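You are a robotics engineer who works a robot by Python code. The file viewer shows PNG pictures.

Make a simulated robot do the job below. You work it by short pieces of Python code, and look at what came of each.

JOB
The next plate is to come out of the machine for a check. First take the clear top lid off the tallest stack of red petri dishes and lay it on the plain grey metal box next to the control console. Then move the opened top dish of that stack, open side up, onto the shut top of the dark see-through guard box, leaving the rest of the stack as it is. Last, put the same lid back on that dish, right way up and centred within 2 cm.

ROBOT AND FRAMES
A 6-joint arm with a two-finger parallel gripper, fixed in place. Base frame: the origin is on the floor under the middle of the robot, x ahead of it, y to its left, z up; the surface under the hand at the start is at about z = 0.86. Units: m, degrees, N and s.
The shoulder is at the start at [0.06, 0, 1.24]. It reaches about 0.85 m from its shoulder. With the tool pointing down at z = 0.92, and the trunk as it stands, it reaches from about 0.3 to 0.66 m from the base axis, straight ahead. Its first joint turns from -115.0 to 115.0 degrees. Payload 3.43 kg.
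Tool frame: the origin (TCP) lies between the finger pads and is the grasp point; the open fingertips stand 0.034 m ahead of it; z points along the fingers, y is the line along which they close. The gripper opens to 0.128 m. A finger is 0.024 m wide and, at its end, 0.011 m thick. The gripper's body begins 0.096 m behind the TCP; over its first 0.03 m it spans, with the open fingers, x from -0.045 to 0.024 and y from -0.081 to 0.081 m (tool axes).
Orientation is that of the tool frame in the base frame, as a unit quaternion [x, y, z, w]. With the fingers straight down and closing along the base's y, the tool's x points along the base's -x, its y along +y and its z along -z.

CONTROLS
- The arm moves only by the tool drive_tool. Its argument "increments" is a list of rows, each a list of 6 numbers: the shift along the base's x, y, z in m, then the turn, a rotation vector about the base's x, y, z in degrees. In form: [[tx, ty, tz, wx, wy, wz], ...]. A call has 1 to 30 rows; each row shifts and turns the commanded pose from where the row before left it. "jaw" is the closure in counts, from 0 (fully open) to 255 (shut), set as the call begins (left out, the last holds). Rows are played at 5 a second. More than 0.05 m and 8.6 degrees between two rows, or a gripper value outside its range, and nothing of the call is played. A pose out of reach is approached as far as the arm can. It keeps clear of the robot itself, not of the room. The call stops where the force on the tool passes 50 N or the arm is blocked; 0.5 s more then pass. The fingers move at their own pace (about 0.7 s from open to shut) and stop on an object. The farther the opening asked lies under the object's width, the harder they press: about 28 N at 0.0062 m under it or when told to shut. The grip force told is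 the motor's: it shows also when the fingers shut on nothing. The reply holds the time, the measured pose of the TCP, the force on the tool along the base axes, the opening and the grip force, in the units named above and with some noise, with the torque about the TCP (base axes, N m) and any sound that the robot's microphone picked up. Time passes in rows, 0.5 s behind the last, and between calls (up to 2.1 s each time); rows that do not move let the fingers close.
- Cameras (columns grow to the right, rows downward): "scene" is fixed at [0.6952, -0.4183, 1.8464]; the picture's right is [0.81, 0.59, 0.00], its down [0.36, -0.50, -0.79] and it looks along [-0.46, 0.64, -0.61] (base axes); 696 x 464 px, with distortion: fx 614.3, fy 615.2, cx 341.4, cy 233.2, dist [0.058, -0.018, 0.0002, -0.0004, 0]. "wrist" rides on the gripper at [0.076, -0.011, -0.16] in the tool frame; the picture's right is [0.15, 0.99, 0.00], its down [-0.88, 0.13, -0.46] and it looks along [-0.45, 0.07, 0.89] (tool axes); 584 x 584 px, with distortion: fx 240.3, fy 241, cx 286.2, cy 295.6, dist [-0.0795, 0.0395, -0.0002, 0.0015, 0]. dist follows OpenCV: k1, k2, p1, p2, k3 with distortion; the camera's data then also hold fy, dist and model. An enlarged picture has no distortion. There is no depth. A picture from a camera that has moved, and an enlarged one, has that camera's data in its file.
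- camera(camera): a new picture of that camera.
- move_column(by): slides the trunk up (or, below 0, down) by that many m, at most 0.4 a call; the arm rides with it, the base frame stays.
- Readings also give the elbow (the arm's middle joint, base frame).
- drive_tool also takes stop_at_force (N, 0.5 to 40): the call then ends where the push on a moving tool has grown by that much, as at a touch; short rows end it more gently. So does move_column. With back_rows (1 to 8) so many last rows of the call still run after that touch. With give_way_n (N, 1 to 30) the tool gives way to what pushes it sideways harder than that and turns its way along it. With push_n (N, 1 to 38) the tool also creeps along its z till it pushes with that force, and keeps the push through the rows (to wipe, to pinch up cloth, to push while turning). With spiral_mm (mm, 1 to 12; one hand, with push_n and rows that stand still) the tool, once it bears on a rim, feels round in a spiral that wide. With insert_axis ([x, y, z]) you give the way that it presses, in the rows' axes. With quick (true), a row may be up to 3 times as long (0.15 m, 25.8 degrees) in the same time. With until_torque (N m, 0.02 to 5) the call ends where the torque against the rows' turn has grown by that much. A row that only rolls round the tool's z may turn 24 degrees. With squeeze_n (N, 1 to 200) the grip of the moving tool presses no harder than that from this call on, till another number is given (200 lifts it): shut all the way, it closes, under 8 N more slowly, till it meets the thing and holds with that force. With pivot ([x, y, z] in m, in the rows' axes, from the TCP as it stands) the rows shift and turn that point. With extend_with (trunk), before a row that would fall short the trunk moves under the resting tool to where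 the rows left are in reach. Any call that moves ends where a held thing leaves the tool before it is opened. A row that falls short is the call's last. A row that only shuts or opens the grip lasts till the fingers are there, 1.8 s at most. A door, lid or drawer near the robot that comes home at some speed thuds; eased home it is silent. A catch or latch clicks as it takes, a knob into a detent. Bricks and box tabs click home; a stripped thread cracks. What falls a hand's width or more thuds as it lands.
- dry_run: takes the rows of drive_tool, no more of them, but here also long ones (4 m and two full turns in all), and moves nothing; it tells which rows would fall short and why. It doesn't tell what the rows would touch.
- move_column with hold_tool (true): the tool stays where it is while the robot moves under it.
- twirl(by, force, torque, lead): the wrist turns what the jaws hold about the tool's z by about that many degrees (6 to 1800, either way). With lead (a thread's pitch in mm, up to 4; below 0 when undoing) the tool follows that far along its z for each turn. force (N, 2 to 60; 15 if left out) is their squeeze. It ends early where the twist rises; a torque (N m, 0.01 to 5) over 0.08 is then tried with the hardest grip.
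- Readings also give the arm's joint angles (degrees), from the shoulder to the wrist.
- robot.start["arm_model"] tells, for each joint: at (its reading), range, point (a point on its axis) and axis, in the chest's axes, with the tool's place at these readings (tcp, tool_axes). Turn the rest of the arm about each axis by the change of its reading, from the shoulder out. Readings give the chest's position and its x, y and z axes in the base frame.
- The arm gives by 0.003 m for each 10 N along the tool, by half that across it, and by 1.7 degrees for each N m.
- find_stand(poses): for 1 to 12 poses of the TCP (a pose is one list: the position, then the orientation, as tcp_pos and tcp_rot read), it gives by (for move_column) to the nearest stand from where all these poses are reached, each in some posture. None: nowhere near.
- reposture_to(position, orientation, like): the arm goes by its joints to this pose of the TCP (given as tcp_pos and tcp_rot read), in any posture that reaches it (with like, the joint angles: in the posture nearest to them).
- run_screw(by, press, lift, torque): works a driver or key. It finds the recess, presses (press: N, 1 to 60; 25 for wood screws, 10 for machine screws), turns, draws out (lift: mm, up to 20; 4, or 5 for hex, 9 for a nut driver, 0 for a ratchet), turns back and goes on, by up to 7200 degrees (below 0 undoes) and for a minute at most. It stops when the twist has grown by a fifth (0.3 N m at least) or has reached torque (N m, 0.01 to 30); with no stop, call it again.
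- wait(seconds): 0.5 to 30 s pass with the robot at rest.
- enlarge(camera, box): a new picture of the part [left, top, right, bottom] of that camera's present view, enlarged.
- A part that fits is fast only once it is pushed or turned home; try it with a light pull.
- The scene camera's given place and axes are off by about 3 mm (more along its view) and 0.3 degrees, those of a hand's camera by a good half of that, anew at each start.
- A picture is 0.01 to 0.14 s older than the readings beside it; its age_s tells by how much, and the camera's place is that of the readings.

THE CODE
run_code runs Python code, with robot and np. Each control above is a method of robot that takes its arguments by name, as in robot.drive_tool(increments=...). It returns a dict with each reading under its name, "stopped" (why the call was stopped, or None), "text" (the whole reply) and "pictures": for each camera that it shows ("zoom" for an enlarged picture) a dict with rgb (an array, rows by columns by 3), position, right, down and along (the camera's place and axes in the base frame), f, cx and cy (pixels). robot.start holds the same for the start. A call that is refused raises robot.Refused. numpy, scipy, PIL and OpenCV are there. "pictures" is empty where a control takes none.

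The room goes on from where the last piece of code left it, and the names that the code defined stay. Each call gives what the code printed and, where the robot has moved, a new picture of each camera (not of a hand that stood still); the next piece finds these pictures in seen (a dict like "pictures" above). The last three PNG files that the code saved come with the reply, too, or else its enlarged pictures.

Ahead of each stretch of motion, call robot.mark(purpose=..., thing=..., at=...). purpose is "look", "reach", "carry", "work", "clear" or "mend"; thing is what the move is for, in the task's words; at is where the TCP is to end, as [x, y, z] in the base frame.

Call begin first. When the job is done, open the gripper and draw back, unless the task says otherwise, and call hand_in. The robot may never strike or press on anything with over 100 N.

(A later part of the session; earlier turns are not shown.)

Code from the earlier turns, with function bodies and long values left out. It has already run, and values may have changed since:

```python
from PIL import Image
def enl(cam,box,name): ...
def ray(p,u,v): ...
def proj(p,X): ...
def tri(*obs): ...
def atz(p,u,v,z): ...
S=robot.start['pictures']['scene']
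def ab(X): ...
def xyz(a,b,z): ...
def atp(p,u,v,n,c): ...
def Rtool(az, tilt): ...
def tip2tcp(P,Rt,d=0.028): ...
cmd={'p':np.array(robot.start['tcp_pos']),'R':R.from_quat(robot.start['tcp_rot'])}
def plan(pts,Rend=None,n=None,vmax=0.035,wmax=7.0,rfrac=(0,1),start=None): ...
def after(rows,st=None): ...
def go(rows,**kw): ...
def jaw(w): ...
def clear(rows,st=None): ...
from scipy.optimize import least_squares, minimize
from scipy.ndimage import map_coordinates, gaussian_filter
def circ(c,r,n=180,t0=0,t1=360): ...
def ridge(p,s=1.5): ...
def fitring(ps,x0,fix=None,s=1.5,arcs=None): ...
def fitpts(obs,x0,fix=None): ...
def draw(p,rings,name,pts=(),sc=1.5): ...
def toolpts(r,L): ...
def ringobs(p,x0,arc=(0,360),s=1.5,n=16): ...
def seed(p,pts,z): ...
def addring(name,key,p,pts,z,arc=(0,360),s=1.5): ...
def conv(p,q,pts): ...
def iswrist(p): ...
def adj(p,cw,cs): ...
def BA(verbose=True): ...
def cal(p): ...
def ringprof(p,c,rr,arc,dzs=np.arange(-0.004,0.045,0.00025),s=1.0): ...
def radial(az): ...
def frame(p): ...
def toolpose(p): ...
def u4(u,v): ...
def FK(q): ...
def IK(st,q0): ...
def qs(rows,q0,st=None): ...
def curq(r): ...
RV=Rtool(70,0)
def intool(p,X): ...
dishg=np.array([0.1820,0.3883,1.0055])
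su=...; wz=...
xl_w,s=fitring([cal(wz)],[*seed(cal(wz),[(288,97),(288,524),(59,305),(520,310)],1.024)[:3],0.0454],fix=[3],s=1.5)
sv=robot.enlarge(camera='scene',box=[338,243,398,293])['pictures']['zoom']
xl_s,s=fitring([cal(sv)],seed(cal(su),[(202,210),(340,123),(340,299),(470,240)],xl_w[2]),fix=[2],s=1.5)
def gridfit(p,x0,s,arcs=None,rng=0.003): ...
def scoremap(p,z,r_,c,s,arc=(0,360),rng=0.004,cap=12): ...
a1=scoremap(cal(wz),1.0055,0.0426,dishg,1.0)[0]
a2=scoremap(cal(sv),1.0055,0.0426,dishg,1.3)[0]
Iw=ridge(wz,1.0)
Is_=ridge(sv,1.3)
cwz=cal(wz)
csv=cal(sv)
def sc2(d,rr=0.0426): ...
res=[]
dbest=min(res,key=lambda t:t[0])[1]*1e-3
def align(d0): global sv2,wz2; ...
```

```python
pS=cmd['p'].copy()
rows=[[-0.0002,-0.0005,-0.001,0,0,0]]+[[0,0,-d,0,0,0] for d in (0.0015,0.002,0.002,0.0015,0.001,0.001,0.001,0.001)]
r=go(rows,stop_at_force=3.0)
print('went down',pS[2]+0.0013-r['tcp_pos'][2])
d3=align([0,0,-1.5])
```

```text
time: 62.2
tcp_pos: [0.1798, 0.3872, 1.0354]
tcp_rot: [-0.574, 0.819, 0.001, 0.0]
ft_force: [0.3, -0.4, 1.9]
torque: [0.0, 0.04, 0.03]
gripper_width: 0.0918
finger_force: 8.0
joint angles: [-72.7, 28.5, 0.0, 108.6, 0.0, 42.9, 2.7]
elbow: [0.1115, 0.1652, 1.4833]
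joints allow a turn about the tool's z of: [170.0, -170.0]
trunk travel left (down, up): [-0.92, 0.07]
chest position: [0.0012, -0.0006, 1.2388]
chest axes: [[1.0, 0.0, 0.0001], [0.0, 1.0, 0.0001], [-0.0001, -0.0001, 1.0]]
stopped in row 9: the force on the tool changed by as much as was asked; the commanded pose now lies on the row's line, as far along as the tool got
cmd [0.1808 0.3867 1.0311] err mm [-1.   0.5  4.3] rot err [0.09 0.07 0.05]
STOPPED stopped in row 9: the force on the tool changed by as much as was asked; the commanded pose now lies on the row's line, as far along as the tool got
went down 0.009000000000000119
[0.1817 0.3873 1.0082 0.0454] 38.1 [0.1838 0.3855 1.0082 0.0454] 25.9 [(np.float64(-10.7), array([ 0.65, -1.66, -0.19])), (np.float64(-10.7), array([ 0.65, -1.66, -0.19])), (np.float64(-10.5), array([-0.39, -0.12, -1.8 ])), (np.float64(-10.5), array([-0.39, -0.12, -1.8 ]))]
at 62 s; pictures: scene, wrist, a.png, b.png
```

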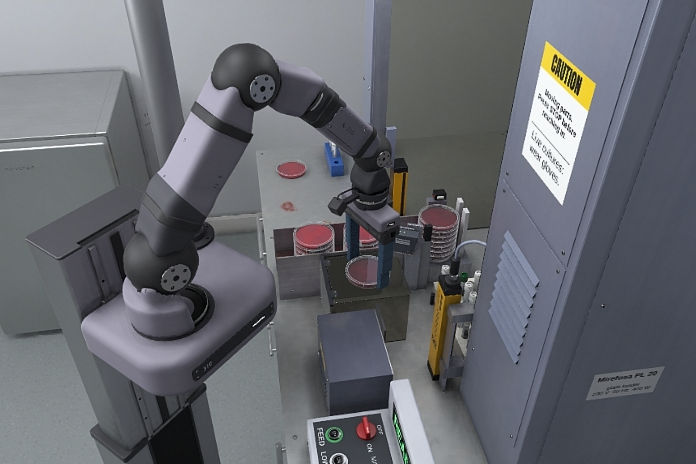

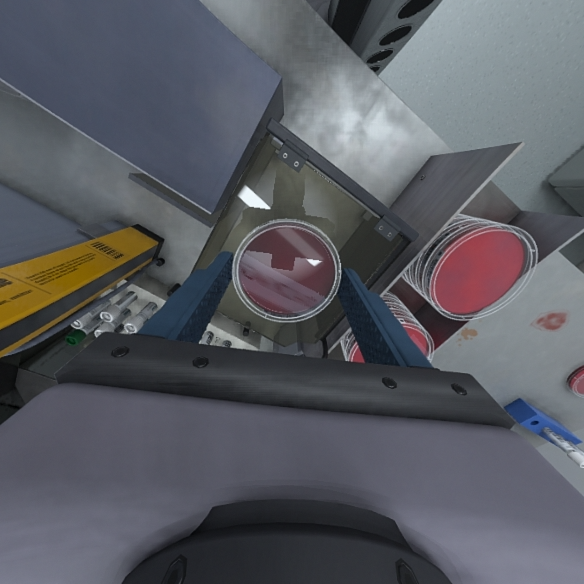

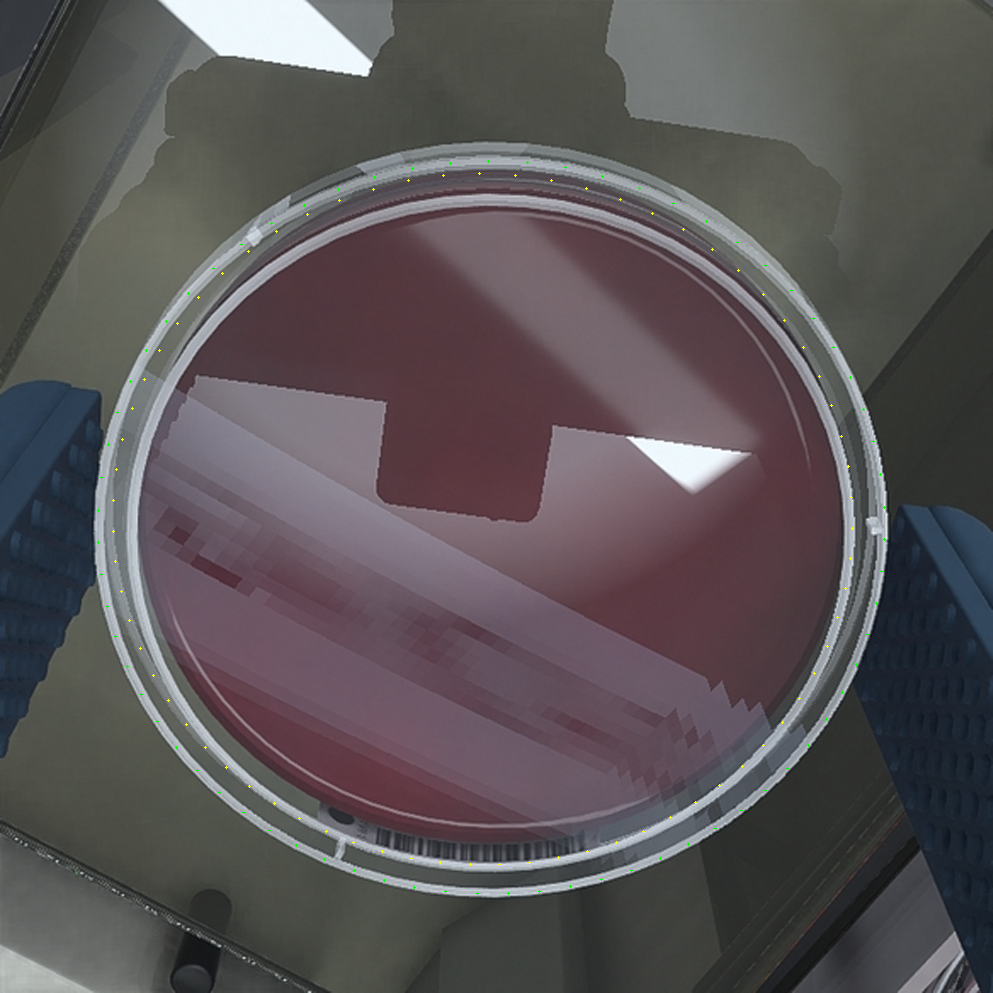

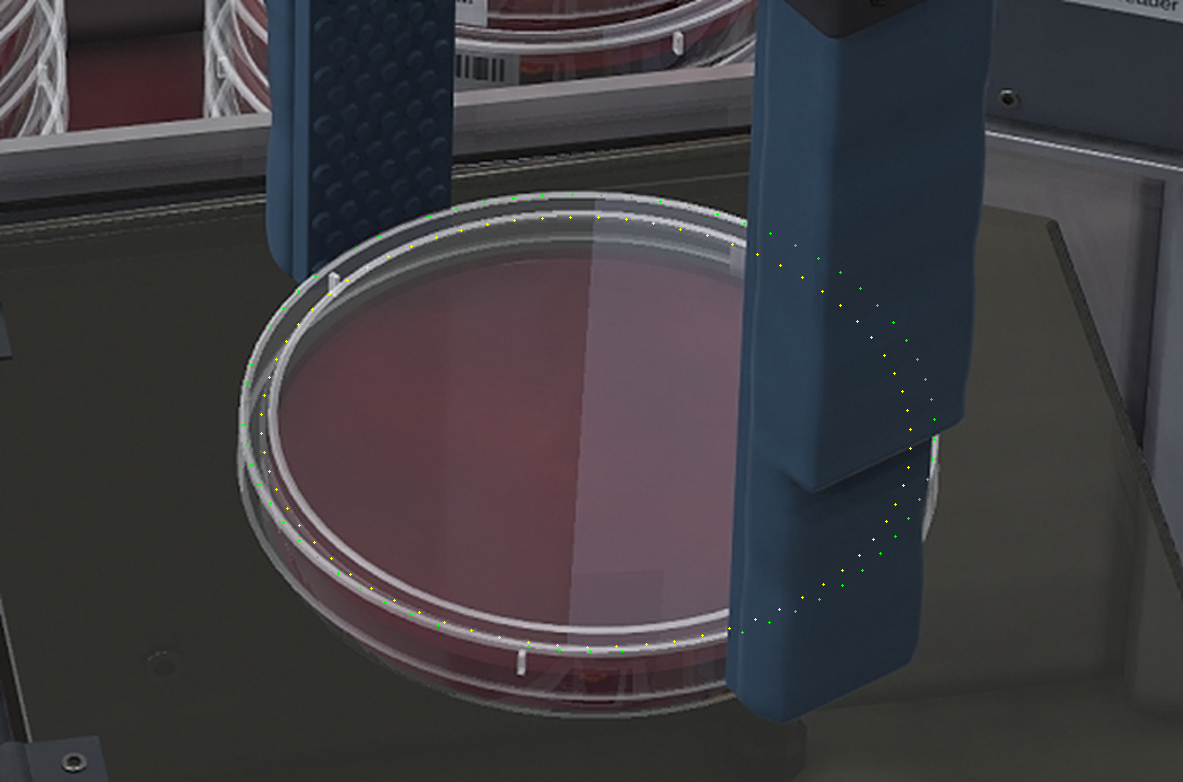

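```python
cmd['p']=np.array([0.1808,0.3867,1.0342]);cmd['R']=RV
endp=np.array([0.170,0.358,1.165])
robot.mark(purpose='clear',thing='lid on the dish on the guard box',at=endp.tolist())
r=go([[0]*6],jaw=jaw(0.110))
if r['gripper_width']>0.105:
    rows=plan([cmd['p']+[0,0,0.045],endp],vmax=0.025)
    r=go(rows,jaw=0)
fa=enl('scene',[330,238,406,298],'a.png')
fb=enl('wrist',[225,180,355,310],'b.png')
fc=enl('scene',[385,190,501,267],'c.png')
```

```text
time: 62.8
tcp_pos: [0.1798, 0.3872, 1.0354]
tcp_rot: [-0.574, 0.819, 0.001, 0.0]
ft_force: [0.1, 0.8, 0.3]
mean force: [-0.01, -0.24, 0.35]
torque: [-0.03, 0.01, -0.02]
gripper_width: 0.1098
finger_force: 0.0
joint angles: [-72.7, 28.5, 0.0, 108.6, 0.0, 42.9, 2.7]
elbow: [0.1115, 0.1652, 1.4833]
joints allow a turn about the tool's z of: [170.0, -170.0]
trunk travel left (down, up): [-0.92, 0.07]
chest position: [0.0013, -0.0005, 1.2388]
chest axes: [[1.0, 0.0, 0.0], [0.0, 1.0, 0.0], [0.0, 0.0, 1.0]]
cmd [0.1808 0.3867 1.0342] err mm [-1.   0.5  1.2] rot err [0.09 0.07 0.05]
time: 64.9
tcp_pos: [0.1697, 0.3561, 1.166]
tcp_rot: [-0.574, 0.819, 0.001, 0.0]
ft_force: [-0.1, -0.4, -0.1]
torque: [0.01, -0.01, 0.0]
gripper_width: 0.1279
finger_force: 0.0
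joint angles: [-72.8, 10.4, 0.0, 107.1, 0.0, 62.4, 2.8]
elbow: [0.0873, 0.0827, 1.5254]
joints allow a turn about the tool's z of: [170.0, -170.0]
trunk travel left (down, up): [-0.92, 0.07]
chest position: [0.0014, -0.0004, 1.2388]
chest axes: [[1.0, 0.0, -0.0001], [0.0, 1.0, -0.0001], [0.0001, 0.0001, 1.0]]
cmd [0.17  0.358 1.165] err mm [-0.3 -1.9  1. ] rot err [0.09 0.07 0.05]
a.png (460, 696, 3) {'position': array([ 0.6952, -0.4183,  1.8464]), 'right': array([0.8108, 0.5853, 0.    ]), 'down': array([ 0.3576, -0.4954, -0.7916]), 'along': array([-0.4634,  0.6418, -0.611 ]), 'f': 4714.2, 'cx': 143.7, 'cy': -36.7, 'age_s': 0.109}
b.png (584, 584, 3) {'position': array([0.156 , 0.2824, 1.3249]), 'right': array([-9.799e-01,  1.994e-01,  2.000e-04]), 'down': array([0.1775, 0.8719, 0.4564]), 'along': array([ 0.0908,  0.4472, -0.8897]), 'f': 1057.0, 'cx': 275.5, 'cy': 519.1, 'age_s': 0.125}
c.png (460, 696, 3) {'position': array([ 0.6952, -0.4183,  1.8464]), 'right': array([0.8108, 0.5853, 0.    ]), 'down': array([ 0.3576, -0.4954, -0.7916]), 'along': array([-0.4634,  0.6418, -0.611 ]), 'f': 3674.3, 'cx': -258.1, 'cy': 257.8, 'age_s': 0.109}
at 65 s; pictures: scene, wrist, a.png, b.png, c.png
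```

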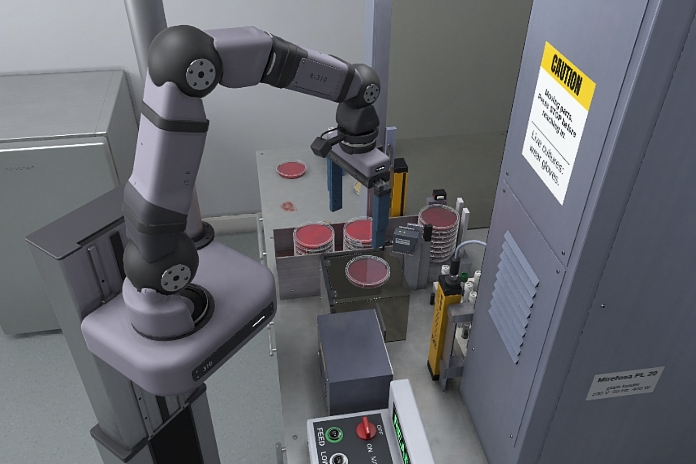

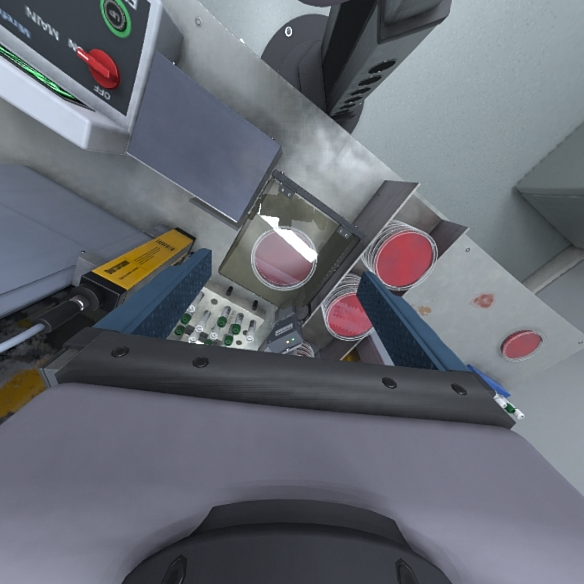

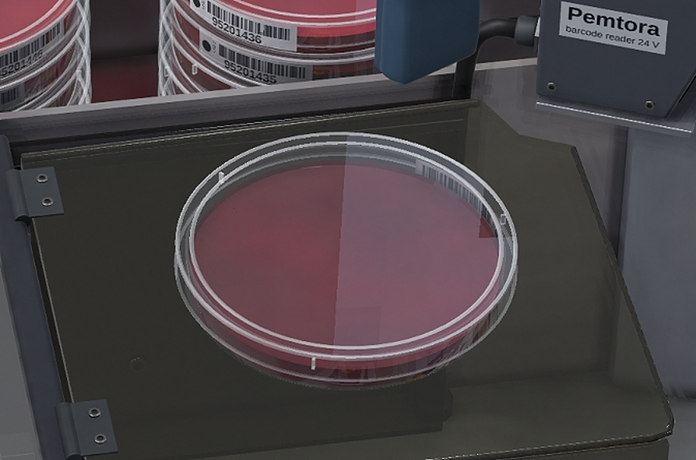

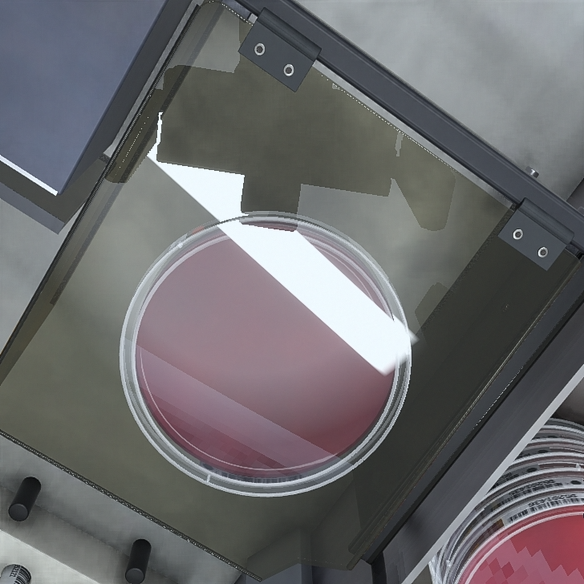

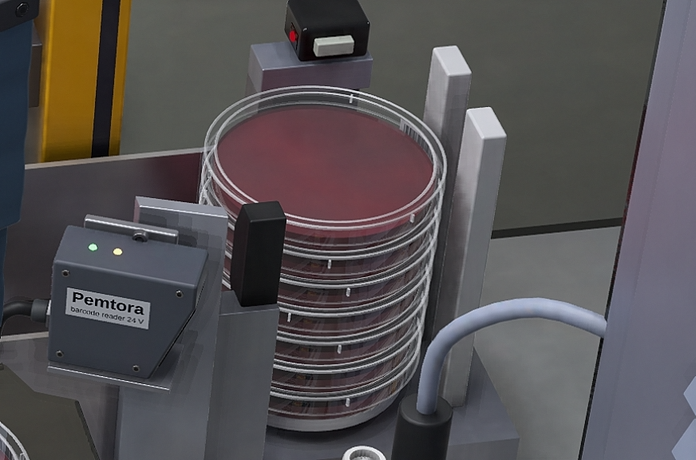

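```python
lf,s=fitring([cal(fa)],seed(cal(fa),[(176,240),(516,250),(346,133),(346,358)],1.0078),fix=[2],s=1.3);print('lid',lf,s)
print('dish rim earlier (same camera)',scoremap(cal(sv),1.0063,0.0426,dishg,1.3))
print('rings below the lid top, mm',ringprof(cal(fa),lf,0.0454,(290,325),np.arange(-0.004,0.02,0.00025)),ringprof(cal(fa),lf,0.0428,(290,325),np.arange(0.008,0.02,0.00025)))
dif=np.abs(seen['scene']['rgb'].astype(int)-S['rgb'].astype(int)).max(2)
Image.fromarray(np.clip(gaussian_filter(dif.astype(float),1)*5,0,255).astype(np.uint8)).save('a.png')
```

```text
lid [0.1833 0.3858 1.0078 0.0454] 40.0
dish rim earlier (same camera) (array([0.1834, 0.3853, 1.0063, 0.0426]), np.float64(6.59))
rings below the lid top, mm [(-3.5, 51), (0.0, 49), (8.25, 32)] [(10.75, 31)]
at 65 s; pictures: a.png
```

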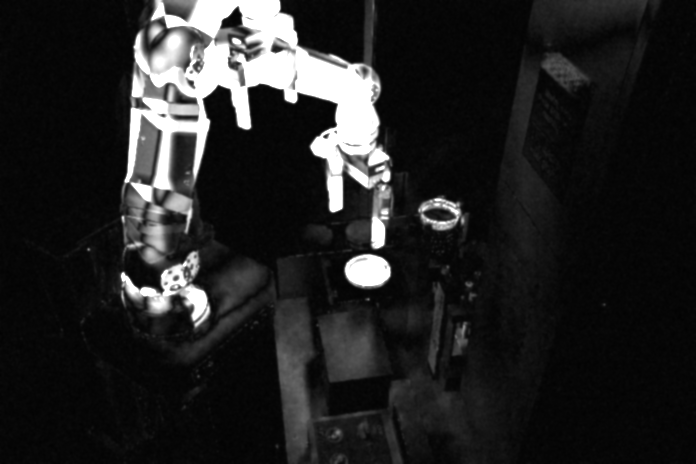

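Request:
hand_in()

```text
Handed in.
```

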